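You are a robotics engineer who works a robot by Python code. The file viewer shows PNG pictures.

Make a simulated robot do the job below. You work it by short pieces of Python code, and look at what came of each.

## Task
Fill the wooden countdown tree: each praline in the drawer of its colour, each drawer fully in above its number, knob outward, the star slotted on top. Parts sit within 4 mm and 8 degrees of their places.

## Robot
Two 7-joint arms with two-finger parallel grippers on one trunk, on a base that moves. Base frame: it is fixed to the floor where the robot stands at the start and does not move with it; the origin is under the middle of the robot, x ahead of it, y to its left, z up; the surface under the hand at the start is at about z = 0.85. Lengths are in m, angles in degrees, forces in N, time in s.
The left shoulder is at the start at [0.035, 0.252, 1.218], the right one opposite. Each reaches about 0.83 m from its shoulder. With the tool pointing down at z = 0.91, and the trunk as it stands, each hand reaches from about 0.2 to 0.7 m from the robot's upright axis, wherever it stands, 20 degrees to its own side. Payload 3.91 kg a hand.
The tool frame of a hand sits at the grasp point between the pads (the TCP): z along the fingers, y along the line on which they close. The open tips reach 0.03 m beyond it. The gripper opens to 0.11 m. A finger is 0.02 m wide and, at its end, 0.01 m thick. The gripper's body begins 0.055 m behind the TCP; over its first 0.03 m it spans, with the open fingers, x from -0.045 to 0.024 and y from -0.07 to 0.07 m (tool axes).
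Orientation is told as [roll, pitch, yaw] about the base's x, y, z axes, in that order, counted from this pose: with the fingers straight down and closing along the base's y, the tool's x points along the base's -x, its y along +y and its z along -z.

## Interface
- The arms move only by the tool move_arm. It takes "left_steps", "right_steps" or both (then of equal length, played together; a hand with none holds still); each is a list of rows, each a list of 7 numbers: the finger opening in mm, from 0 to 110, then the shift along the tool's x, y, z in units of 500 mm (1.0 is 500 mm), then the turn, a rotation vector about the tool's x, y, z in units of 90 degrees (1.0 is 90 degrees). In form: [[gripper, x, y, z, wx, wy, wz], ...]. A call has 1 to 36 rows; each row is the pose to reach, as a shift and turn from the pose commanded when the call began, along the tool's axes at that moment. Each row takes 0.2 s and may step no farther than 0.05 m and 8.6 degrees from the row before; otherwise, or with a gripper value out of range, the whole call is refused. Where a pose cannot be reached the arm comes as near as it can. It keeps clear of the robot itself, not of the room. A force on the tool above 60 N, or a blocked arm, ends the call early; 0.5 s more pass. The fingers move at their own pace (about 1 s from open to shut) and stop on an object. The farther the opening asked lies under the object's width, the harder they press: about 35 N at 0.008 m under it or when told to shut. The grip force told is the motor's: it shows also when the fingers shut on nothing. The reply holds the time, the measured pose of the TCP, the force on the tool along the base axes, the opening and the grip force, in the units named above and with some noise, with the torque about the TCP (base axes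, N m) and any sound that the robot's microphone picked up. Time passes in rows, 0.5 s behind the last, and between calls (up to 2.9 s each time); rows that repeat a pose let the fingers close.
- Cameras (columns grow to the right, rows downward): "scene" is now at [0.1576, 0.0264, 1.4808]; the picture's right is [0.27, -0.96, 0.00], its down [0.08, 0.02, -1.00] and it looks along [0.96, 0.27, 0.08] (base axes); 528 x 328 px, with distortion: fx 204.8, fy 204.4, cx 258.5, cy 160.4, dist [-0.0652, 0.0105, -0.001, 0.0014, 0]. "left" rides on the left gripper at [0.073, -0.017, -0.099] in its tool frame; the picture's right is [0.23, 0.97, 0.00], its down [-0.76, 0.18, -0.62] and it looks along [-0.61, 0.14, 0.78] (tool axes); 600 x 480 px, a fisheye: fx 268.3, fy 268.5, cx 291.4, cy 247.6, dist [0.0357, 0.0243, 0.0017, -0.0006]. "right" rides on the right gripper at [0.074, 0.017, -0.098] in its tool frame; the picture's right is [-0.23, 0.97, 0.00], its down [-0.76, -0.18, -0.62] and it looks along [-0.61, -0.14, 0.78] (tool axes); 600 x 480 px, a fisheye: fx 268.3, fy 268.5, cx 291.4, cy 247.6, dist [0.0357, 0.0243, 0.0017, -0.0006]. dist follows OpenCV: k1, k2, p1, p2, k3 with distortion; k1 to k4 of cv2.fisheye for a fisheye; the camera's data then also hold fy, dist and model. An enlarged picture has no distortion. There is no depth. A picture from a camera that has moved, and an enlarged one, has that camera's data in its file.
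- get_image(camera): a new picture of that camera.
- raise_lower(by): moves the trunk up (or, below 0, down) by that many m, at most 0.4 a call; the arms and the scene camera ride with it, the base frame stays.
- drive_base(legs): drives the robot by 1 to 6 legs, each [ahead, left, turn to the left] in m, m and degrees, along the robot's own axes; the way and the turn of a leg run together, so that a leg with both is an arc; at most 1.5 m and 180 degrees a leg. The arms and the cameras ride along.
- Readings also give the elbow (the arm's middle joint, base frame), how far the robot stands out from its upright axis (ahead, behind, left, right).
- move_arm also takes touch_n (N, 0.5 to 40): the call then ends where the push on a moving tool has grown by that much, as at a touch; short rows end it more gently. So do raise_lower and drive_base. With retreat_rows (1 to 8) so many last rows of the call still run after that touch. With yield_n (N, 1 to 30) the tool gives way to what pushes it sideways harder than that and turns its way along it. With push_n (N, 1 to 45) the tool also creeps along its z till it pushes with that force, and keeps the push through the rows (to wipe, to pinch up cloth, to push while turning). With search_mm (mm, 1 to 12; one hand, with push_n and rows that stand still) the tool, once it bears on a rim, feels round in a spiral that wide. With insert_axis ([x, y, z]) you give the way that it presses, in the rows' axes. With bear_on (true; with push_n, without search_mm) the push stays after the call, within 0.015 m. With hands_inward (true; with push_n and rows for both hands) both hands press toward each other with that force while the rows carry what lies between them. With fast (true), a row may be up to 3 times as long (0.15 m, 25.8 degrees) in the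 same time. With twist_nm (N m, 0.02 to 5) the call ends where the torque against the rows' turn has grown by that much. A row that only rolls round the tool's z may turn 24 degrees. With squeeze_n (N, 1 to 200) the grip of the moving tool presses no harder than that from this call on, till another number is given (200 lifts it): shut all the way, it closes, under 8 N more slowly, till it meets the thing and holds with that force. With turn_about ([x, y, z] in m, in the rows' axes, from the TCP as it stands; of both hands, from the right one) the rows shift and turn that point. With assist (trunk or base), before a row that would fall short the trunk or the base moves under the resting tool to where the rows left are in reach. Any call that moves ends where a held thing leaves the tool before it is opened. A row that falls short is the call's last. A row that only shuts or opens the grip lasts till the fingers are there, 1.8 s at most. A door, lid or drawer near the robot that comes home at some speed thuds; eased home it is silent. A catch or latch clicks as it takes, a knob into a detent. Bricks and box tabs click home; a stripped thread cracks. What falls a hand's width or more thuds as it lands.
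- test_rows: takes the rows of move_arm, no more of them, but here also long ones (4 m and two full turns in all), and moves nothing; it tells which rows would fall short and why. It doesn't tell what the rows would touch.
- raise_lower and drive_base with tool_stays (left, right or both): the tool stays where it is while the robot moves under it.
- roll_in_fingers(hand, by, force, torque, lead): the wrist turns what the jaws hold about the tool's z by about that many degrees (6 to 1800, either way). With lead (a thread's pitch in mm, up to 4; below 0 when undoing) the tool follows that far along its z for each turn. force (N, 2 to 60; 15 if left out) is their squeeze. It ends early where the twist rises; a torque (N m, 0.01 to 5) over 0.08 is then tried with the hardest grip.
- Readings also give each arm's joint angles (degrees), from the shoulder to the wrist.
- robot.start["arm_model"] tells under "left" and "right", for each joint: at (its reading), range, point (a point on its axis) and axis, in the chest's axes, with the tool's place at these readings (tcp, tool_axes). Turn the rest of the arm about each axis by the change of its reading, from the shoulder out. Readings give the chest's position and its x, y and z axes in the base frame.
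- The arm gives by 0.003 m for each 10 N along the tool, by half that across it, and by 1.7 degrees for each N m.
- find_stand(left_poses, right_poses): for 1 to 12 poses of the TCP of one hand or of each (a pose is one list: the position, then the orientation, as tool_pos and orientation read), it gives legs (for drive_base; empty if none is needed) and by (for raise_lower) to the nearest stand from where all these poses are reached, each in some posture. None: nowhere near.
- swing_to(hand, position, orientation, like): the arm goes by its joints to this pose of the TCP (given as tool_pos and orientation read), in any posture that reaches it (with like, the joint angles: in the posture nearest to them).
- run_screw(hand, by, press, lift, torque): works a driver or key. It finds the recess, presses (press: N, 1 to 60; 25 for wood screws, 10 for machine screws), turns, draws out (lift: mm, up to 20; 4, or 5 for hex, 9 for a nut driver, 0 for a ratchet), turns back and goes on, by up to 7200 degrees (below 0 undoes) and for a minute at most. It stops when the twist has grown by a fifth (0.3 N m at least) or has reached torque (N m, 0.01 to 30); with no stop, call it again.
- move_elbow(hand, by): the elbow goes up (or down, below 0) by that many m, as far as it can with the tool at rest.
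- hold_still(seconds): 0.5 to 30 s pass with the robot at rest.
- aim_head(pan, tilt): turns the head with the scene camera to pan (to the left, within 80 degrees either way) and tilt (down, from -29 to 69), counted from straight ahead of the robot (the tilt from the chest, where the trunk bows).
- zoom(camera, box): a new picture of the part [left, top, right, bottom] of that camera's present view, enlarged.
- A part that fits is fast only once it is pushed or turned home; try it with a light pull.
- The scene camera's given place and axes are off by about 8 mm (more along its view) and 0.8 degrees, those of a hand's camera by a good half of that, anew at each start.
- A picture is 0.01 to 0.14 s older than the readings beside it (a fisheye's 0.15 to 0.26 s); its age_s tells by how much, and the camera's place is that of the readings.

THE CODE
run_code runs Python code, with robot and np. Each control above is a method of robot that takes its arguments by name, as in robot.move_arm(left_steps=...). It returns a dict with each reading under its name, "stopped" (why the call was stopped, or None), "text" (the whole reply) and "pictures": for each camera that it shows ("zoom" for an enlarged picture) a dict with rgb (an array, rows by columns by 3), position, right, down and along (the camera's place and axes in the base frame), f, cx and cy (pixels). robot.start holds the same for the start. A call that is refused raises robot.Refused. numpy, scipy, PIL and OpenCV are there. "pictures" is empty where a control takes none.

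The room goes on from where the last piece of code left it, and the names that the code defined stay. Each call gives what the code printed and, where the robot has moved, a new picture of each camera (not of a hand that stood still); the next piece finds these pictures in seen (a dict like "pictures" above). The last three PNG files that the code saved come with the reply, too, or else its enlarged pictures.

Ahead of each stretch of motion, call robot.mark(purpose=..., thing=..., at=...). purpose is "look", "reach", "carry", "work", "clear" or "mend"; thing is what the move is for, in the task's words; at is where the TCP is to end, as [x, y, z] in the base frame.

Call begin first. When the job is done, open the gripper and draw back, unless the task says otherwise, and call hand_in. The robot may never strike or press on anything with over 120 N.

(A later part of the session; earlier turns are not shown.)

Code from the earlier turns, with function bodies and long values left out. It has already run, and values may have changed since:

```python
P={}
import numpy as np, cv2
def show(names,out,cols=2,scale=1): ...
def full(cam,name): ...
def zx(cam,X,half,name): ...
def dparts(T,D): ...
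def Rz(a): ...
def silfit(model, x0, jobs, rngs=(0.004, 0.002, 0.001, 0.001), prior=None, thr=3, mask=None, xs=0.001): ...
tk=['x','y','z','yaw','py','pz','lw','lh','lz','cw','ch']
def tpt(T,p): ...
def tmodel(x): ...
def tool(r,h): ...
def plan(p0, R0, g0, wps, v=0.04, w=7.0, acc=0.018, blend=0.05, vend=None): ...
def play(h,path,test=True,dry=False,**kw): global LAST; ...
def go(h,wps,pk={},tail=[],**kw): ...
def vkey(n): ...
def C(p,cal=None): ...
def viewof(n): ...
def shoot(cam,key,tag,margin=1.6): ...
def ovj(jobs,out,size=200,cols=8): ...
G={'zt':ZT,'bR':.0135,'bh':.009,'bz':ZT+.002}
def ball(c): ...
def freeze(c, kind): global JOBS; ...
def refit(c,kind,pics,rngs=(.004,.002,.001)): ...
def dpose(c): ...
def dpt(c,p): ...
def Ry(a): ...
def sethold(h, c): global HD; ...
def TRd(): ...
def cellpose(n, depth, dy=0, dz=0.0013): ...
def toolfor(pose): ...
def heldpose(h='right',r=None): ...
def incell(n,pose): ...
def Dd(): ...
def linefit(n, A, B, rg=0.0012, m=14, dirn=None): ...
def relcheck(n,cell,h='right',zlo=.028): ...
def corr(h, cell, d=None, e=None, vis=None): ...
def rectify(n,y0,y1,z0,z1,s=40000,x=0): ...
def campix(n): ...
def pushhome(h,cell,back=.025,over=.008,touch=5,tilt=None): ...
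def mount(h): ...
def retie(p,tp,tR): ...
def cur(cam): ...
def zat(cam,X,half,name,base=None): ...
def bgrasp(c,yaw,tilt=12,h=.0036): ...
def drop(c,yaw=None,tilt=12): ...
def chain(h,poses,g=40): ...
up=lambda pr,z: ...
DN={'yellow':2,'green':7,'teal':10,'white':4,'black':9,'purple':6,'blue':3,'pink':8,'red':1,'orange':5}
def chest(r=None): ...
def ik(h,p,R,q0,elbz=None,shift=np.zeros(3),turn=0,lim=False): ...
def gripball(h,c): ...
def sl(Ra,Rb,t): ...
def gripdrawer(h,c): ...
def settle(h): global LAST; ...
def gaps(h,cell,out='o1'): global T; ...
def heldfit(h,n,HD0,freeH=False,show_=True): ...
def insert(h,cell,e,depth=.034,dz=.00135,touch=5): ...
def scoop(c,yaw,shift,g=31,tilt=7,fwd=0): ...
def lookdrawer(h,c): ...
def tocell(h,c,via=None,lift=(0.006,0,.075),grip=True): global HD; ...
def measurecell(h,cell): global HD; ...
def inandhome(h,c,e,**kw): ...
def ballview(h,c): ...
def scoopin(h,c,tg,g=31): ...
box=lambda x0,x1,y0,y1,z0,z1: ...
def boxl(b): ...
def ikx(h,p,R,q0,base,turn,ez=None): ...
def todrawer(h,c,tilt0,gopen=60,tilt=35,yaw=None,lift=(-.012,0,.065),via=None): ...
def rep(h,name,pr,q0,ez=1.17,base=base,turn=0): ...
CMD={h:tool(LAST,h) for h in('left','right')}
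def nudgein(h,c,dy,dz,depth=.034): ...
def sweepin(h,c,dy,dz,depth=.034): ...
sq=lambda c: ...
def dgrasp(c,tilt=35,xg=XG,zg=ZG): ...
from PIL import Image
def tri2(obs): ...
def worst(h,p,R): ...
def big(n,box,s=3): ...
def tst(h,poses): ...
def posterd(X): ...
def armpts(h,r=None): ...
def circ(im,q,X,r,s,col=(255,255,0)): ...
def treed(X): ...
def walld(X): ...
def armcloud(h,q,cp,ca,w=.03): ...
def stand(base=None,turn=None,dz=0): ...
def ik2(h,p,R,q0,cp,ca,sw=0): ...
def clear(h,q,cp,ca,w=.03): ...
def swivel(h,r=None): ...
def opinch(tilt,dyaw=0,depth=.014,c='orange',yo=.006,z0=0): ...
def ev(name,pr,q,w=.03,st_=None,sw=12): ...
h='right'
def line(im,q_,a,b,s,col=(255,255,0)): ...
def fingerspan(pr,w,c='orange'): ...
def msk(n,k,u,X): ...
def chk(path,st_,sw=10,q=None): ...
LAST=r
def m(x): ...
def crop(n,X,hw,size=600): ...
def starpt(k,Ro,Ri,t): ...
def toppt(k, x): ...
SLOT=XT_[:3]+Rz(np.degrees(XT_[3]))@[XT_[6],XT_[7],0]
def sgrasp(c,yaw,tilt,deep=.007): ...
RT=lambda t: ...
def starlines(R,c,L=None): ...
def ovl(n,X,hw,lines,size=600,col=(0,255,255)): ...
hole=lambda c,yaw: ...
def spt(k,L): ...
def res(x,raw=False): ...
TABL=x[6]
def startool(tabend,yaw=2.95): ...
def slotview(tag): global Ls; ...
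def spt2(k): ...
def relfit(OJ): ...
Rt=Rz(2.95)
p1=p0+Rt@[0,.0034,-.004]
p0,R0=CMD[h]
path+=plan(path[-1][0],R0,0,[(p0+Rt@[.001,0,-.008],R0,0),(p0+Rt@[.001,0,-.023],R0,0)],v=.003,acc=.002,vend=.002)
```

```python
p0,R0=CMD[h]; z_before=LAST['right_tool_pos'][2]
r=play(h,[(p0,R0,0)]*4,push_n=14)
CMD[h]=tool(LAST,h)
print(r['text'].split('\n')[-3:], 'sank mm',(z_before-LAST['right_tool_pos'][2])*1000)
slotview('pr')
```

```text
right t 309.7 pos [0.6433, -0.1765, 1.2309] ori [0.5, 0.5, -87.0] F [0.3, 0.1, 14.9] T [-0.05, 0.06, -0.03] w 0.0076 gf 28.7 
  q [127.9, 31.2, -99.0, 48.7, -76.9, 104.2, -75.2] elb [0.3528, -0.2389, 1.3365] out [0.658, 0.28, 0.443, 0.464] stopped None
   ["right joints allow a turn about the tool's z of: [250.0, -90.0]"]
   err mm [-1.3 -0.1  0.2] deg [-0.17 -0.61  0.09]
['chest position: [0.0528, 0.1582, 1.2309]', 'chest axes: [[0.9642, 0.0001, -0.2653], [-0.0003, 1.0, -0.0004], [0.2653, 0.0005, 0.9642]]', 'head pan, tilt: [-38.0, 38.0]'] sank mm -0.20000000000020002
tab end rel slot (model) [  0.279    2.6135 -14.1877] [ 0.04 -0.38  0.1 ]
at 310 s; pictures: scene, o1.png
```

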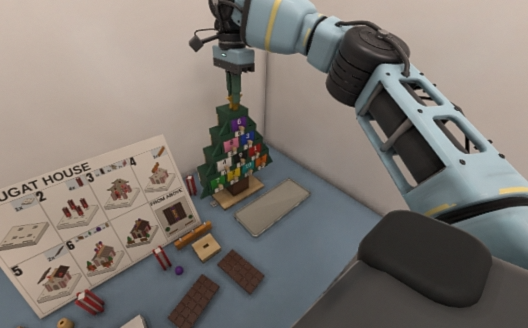

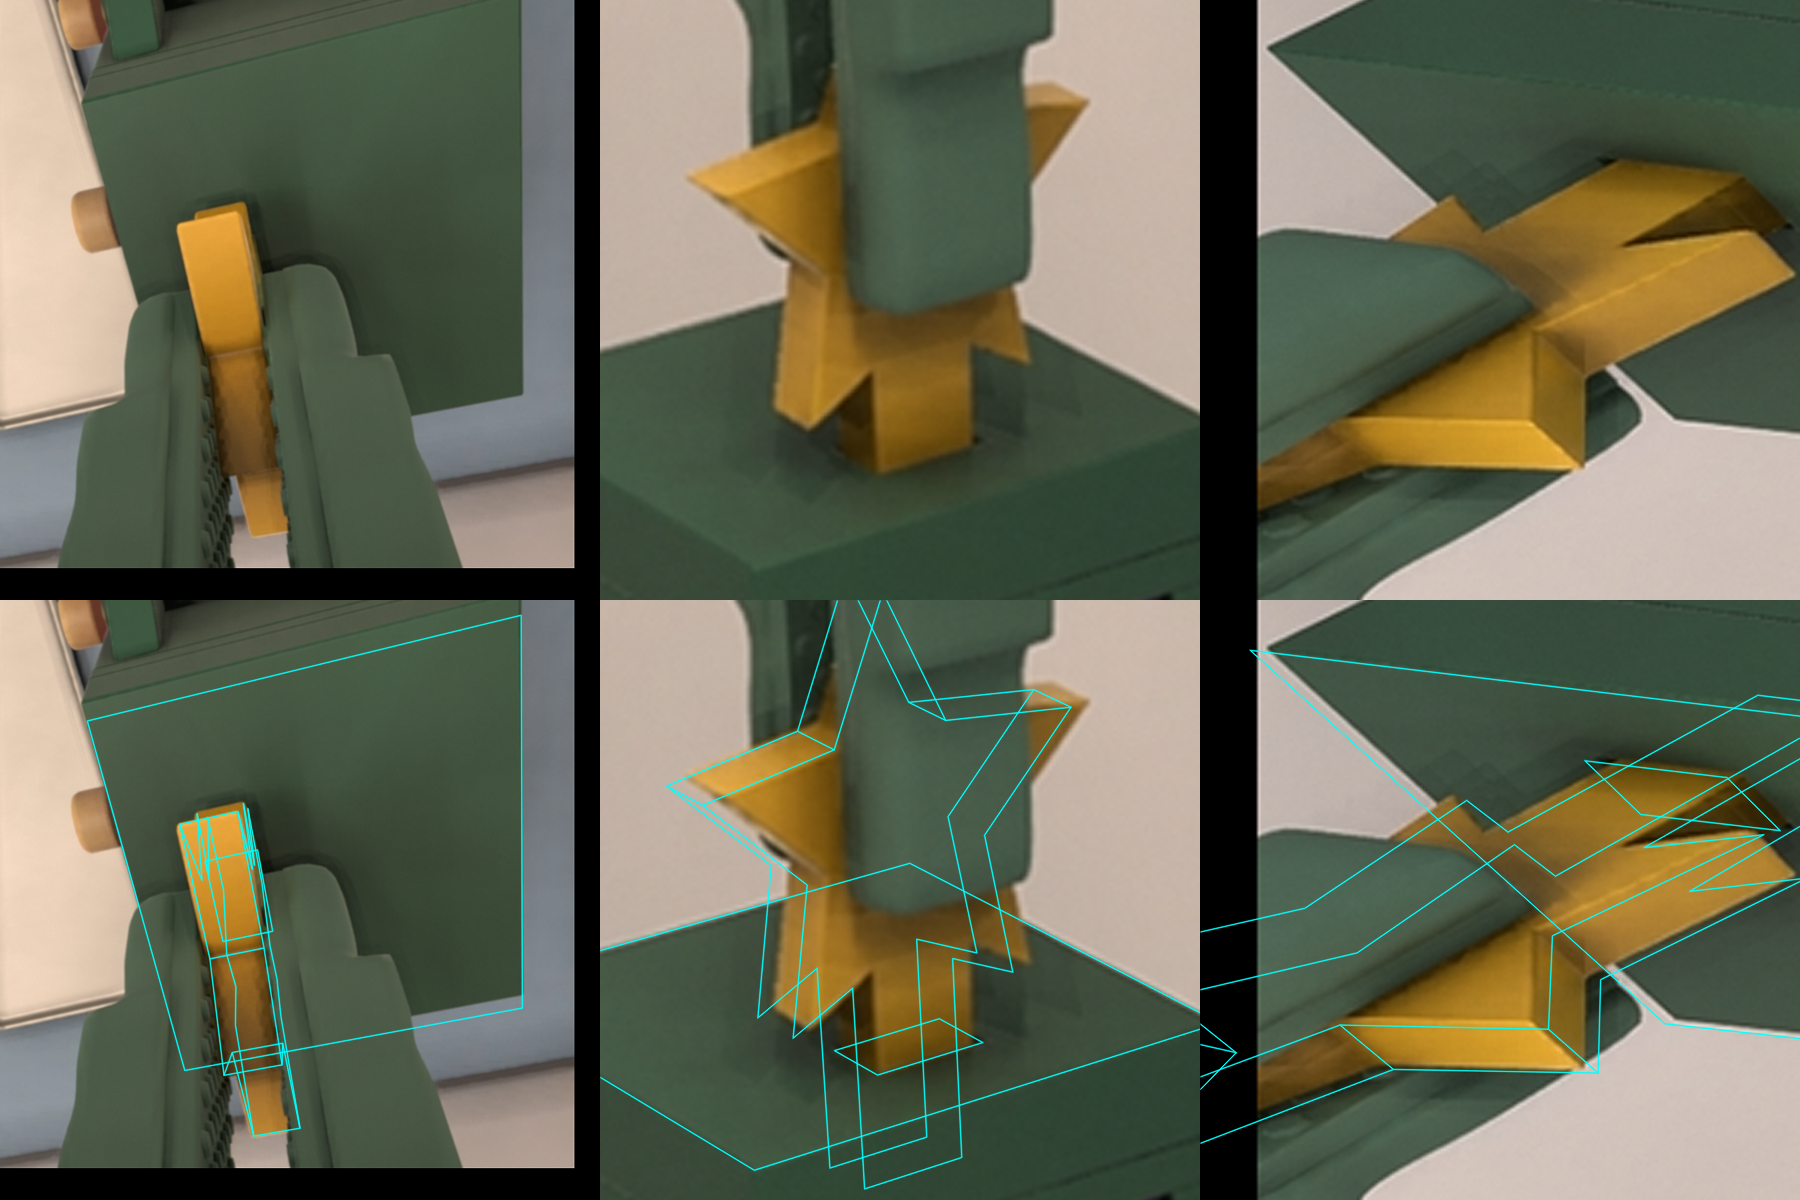

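```python
p0,R0=CMD[h]; END=np.array([.50,-.19,1.285])
path=[(p0,R0,40)]+plan(p0,R0,40,[(p0+[0,0,.058],R0,40,.012),(END,R0,70)],v=.035,acc=.014,vend=.008)
print([(p*1000).round().astype(int).tolist() for p,R,g in path])
robot.mark(purpose="clear", thing="star", at=list(END))
r=play(h,path)
T=TRd()
zx('scene',SLOT+[0,0,.02],27,'fs'); zx('left',SLOT+[0,0,.02],40,'fl'); zx('scene',tpt(T,[0,0,.12]),70,'ft'); zx('left',tpt(T,[0,0,.1]),70,'ftl'); zx('right',tpt(T,[0,0,.12]),110,'ftr')
Ls=starlines(Rz(2.95),SLOT+[0,0,TABL-.014],TABL-.014)
show([ovl('fs',SLOT+[0,0,.025],.04,Ls),ovl('fl',SLOT+[0,0,.025],.04,Ls),'ftl','ftr'],'o1',cols=2)
Image.fromarray(cv2.resize(P['ft']['rgb'],None,fx=3,fy=3,interpolation=cv2.INTER_CUBIC)).save('o2.png')
```

```text
[[643, -176, 1231], [643, -176, 1242], [643, -176, 1267], [626, -178, 1288], [591, -181, 1287], [557, -185, 1287], [527, -187, 1286], [508, -189, 1285], [500, -190, 1285]]
right t 313.2 pos [0.5019, -0.1923, 1.2786] ori [0.2, 0.5, -87.4] F [0.2, 0.5, 0.5] T [0.02, -0.02, 0.02] w 0.0725 gf 0.1 
  q [144.3, 52.9, -103.4, 88.3, -66.8, 108.0, -56.1] elb [0.2554, -0.3415, 1.3591] out [0.516, 0.28, 0.442, 0.572] stopped None
   ["right joints allow a turn about the tool's z of: [240.0, -110.0]"]
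   err mm [ 1.9 -2.3 -6.4] deg [-0.01  0.3  -0.4 ]
at 313 s; pictures: scene, right, o1.png, o2.png
```

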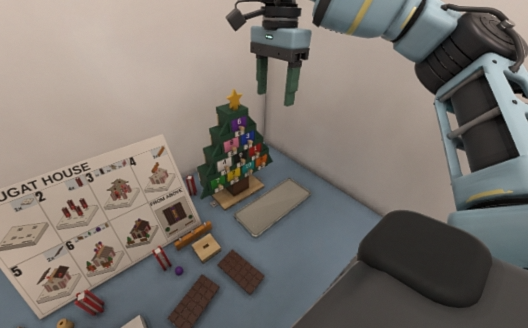

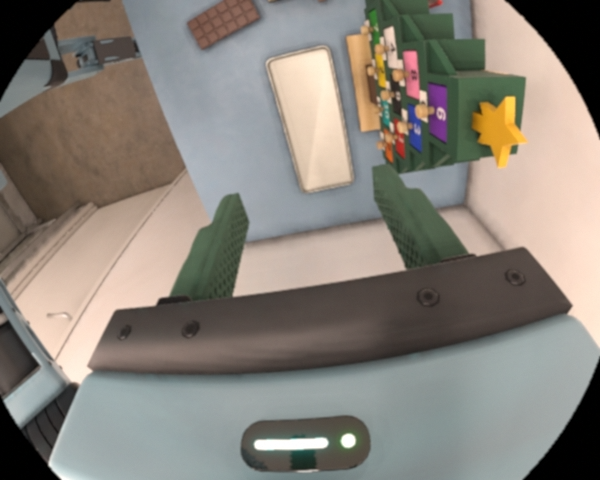

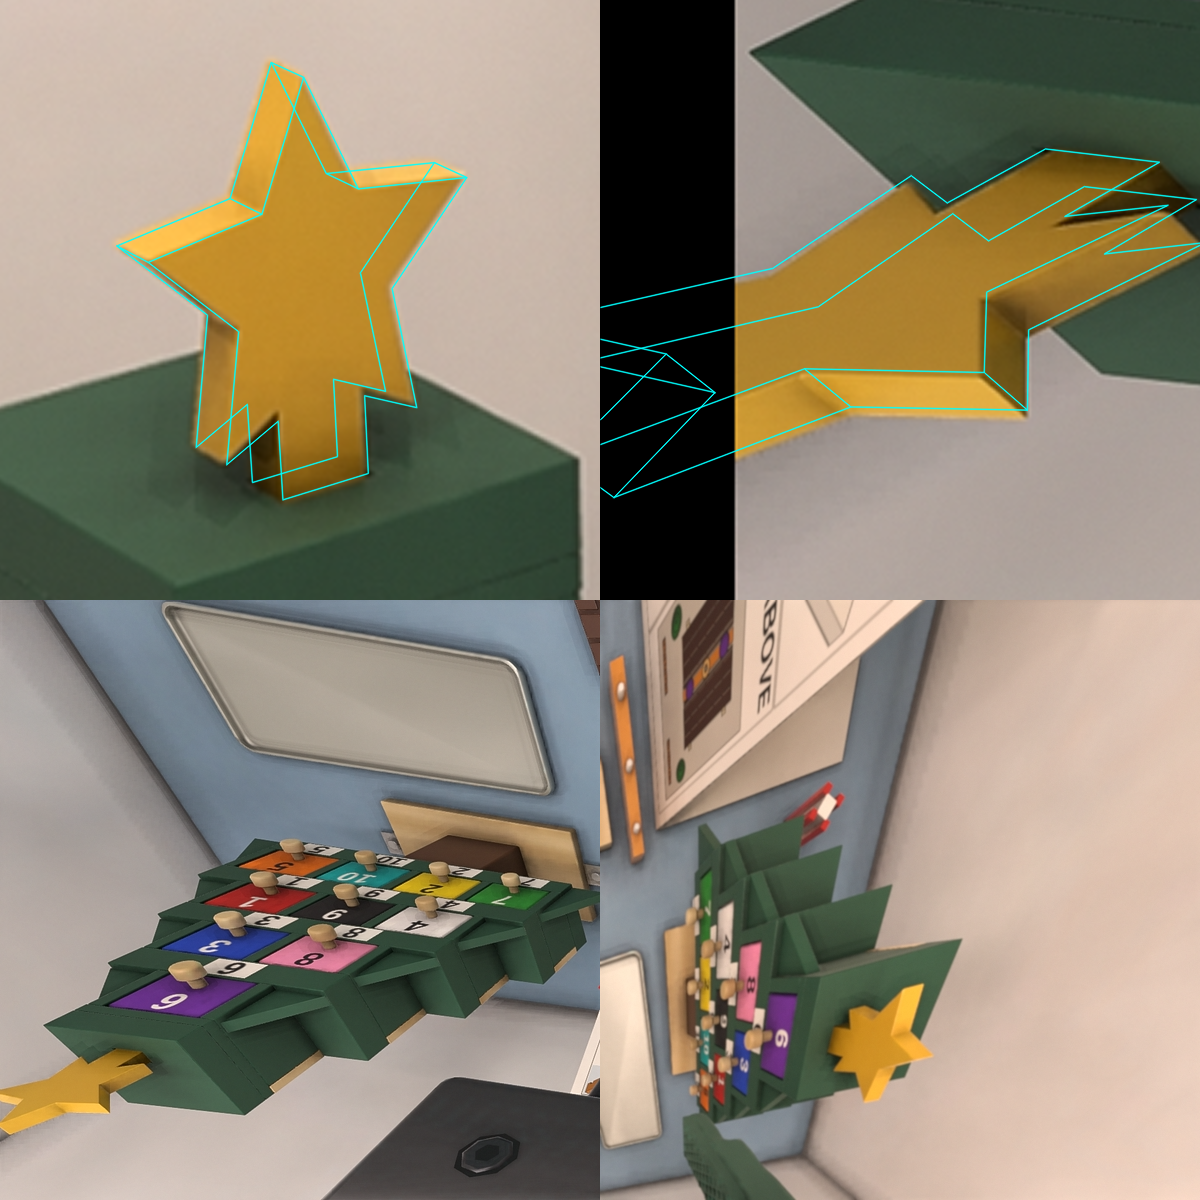

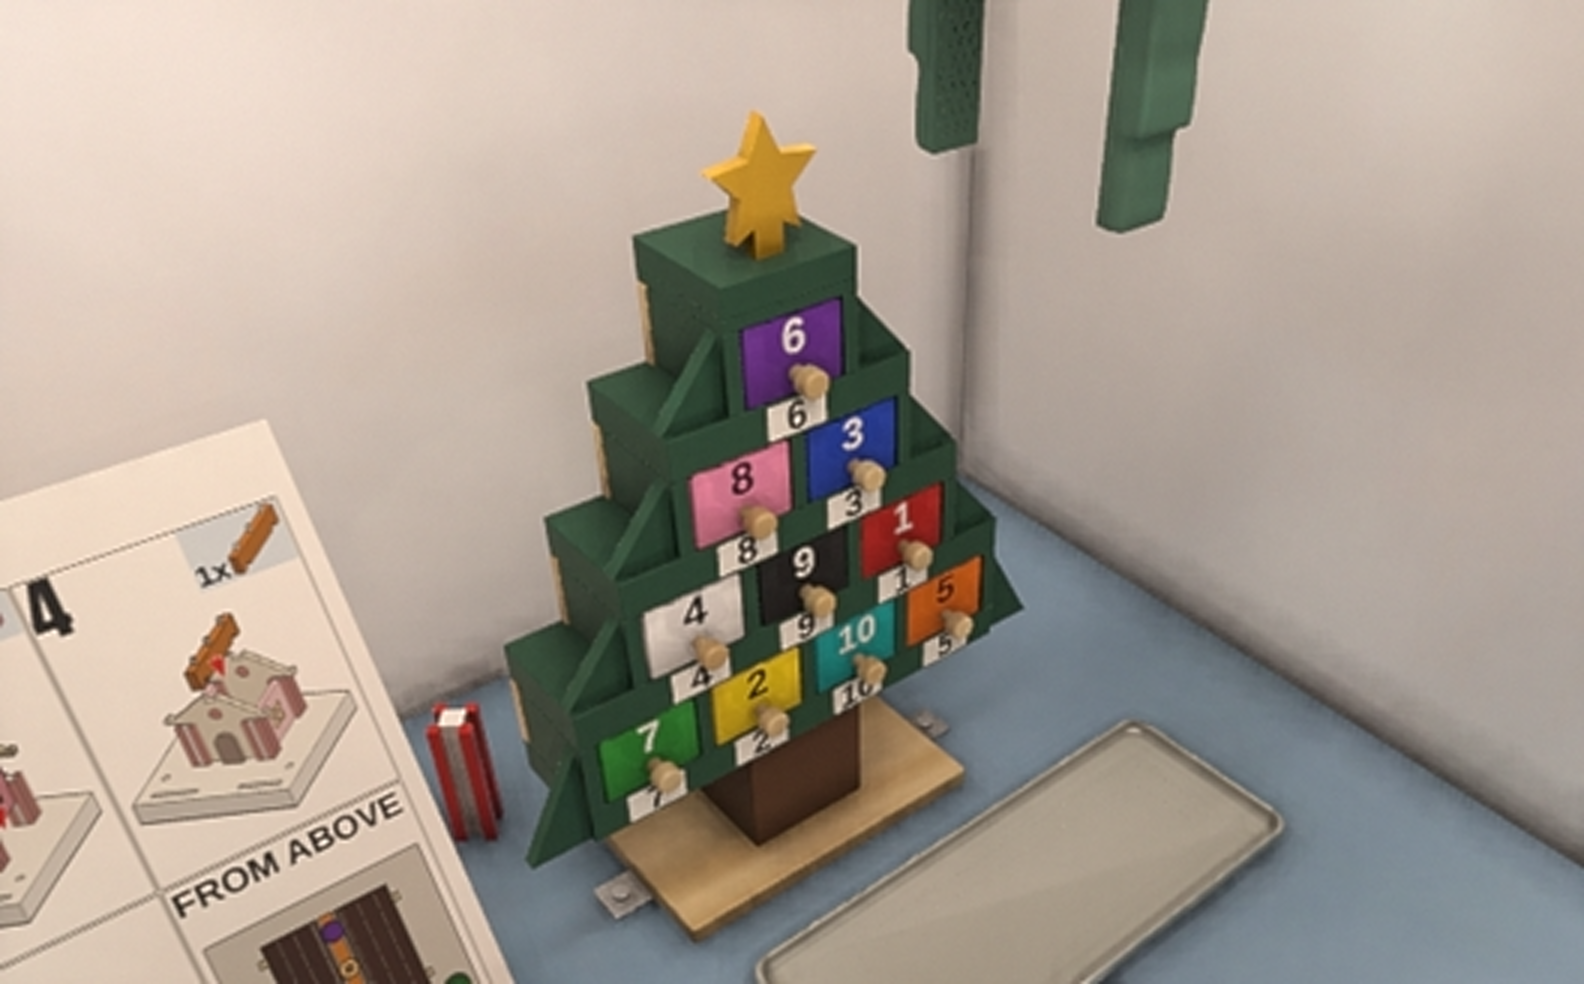

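```python
D=Dd(); T=TRd(); tiles=[]
for cname,cell in DN.items():
    R_,t_=cellpose(cell,G['DL'],0,.0006); n='fin%d'%cell; zx('scene',t_+[0,0,.012],27,n)
    tm=tmodel([G['t'+k] for k in tk]); q=C(n)
    def m(x):
        b,k=dparts((R_,t_+R_@[x[0],0,0]),D); return {'k':k}
    x,e_=silfit(m,np.zeros(1),[(n,'k')],rngs=(.003,.0015,.001))
    print(cname,cell,'front behind the face by mm',round(x[0]*1000,1),'fit',round(e_,2))
    front=np.array([[0,a*D['W']/2,b*D['H']] for a,b in((1,0),(1,1),(-1,1),(-1,0),(1,0))])@R_.T+t_
    tiles.append(ovl(n,t_+[0,0,.012],.04,[front,np.r_[tm['L%d'%cell],tm['L%d'%cell][:1]]],size=350))
show(tiles,'o1',cols=5)
full('left','lend'); show([cv2.resize(P[k]['rgb'],None,fx=1.5,fy=1.5,interpolation=cv2.INTER_CUBIC)[:520] for k in('l30','lend')],'o2',cols=2)
```

```text
yellow 2 front behind the face by mm -0.1 fit 0.19
green 7 front behind the face by mm 0.0 fit 0.12
teal 10 front behind the face by mm -0.1 fit 0.22
white 4 front behind the face by mm -0.0 fit 0.21
black 9 front behind the face by mm -0.0 fit 0.14
purple 6 front behind the face by mm 0.1 fit 0.21
blue 3 front behind the face by mm 0.3 fit 0.47
pink 8 front behind the face by mm -0.2 fit 0.29
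red 1 front behind the face by mm 0.2 fit 0.34
orange 5 front behind the face by mm 0.4 fit 0.54
at 313 s; pictures: o1.png, o2.png
```

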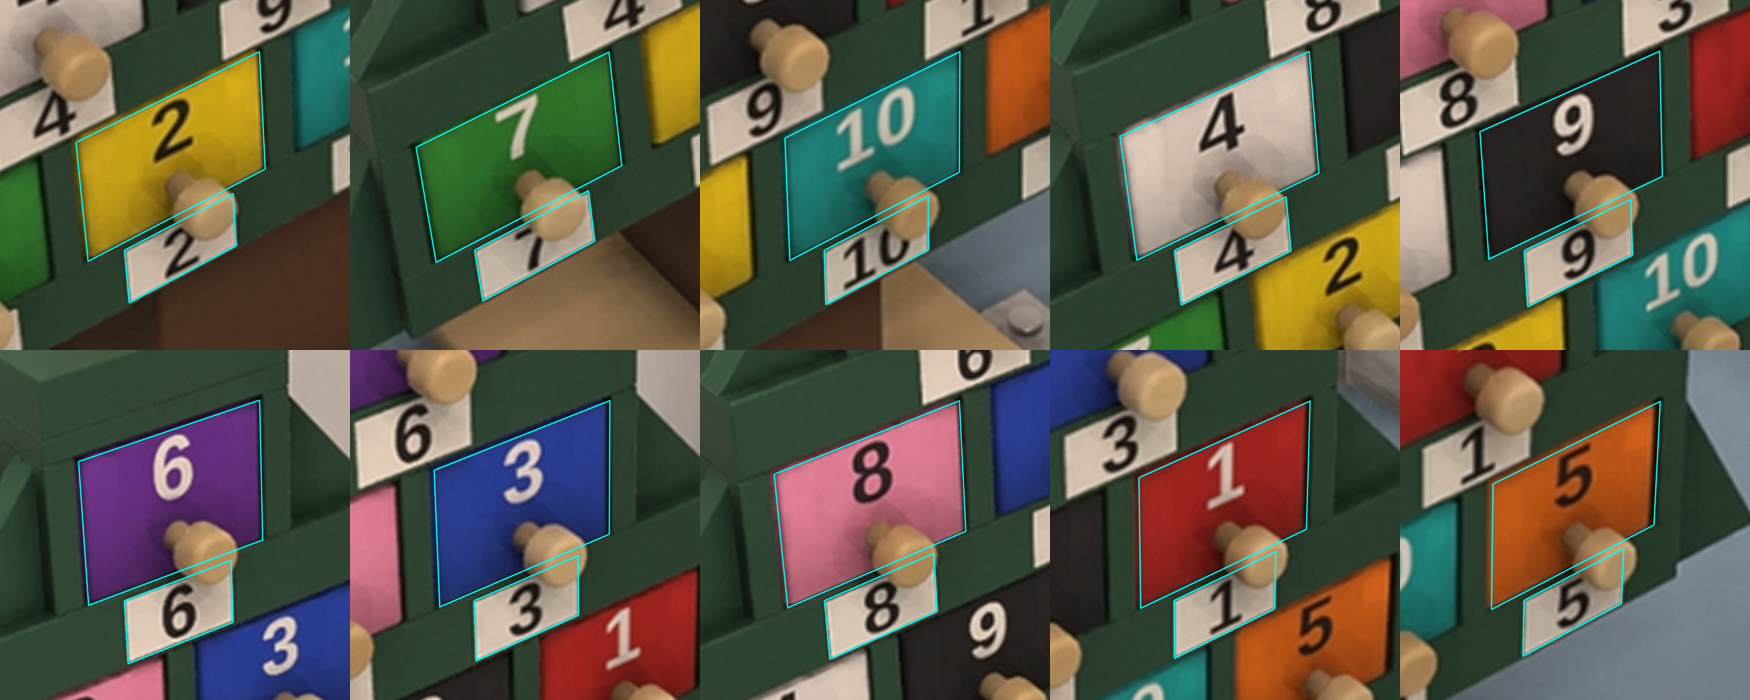

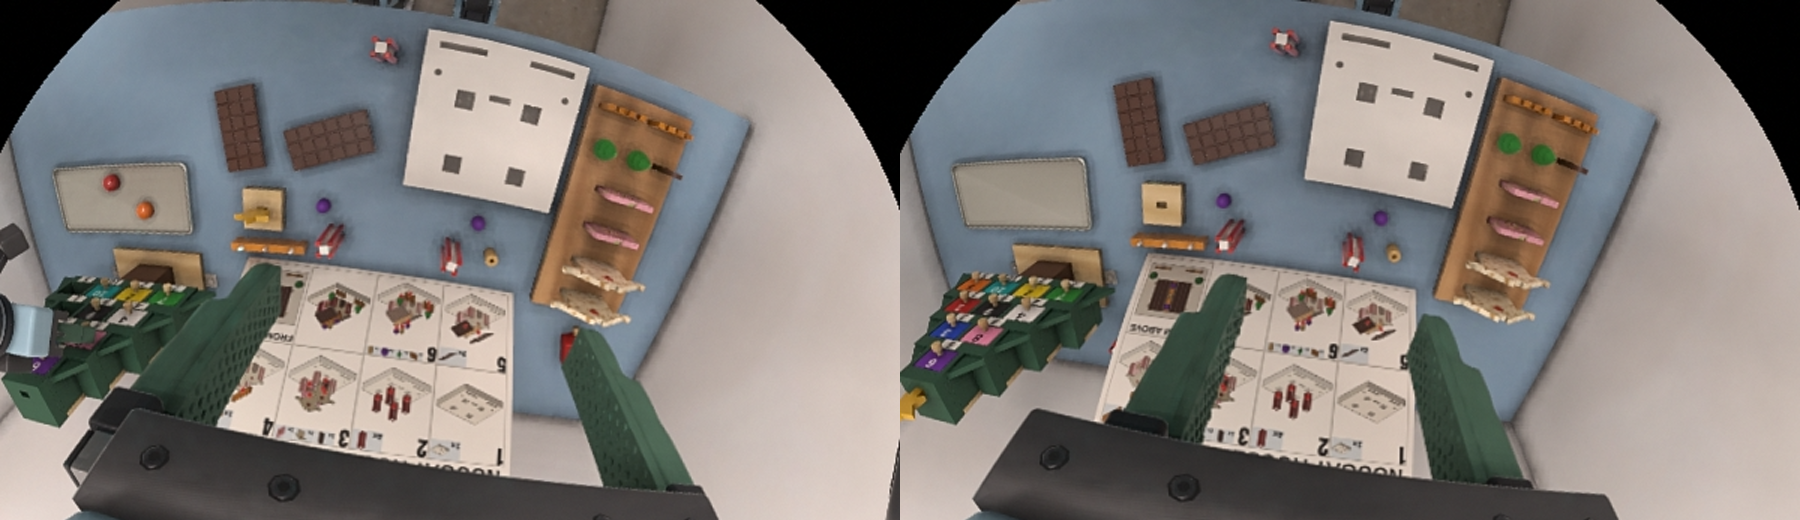

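Request:
hand_in()

```text
Handed in.
```

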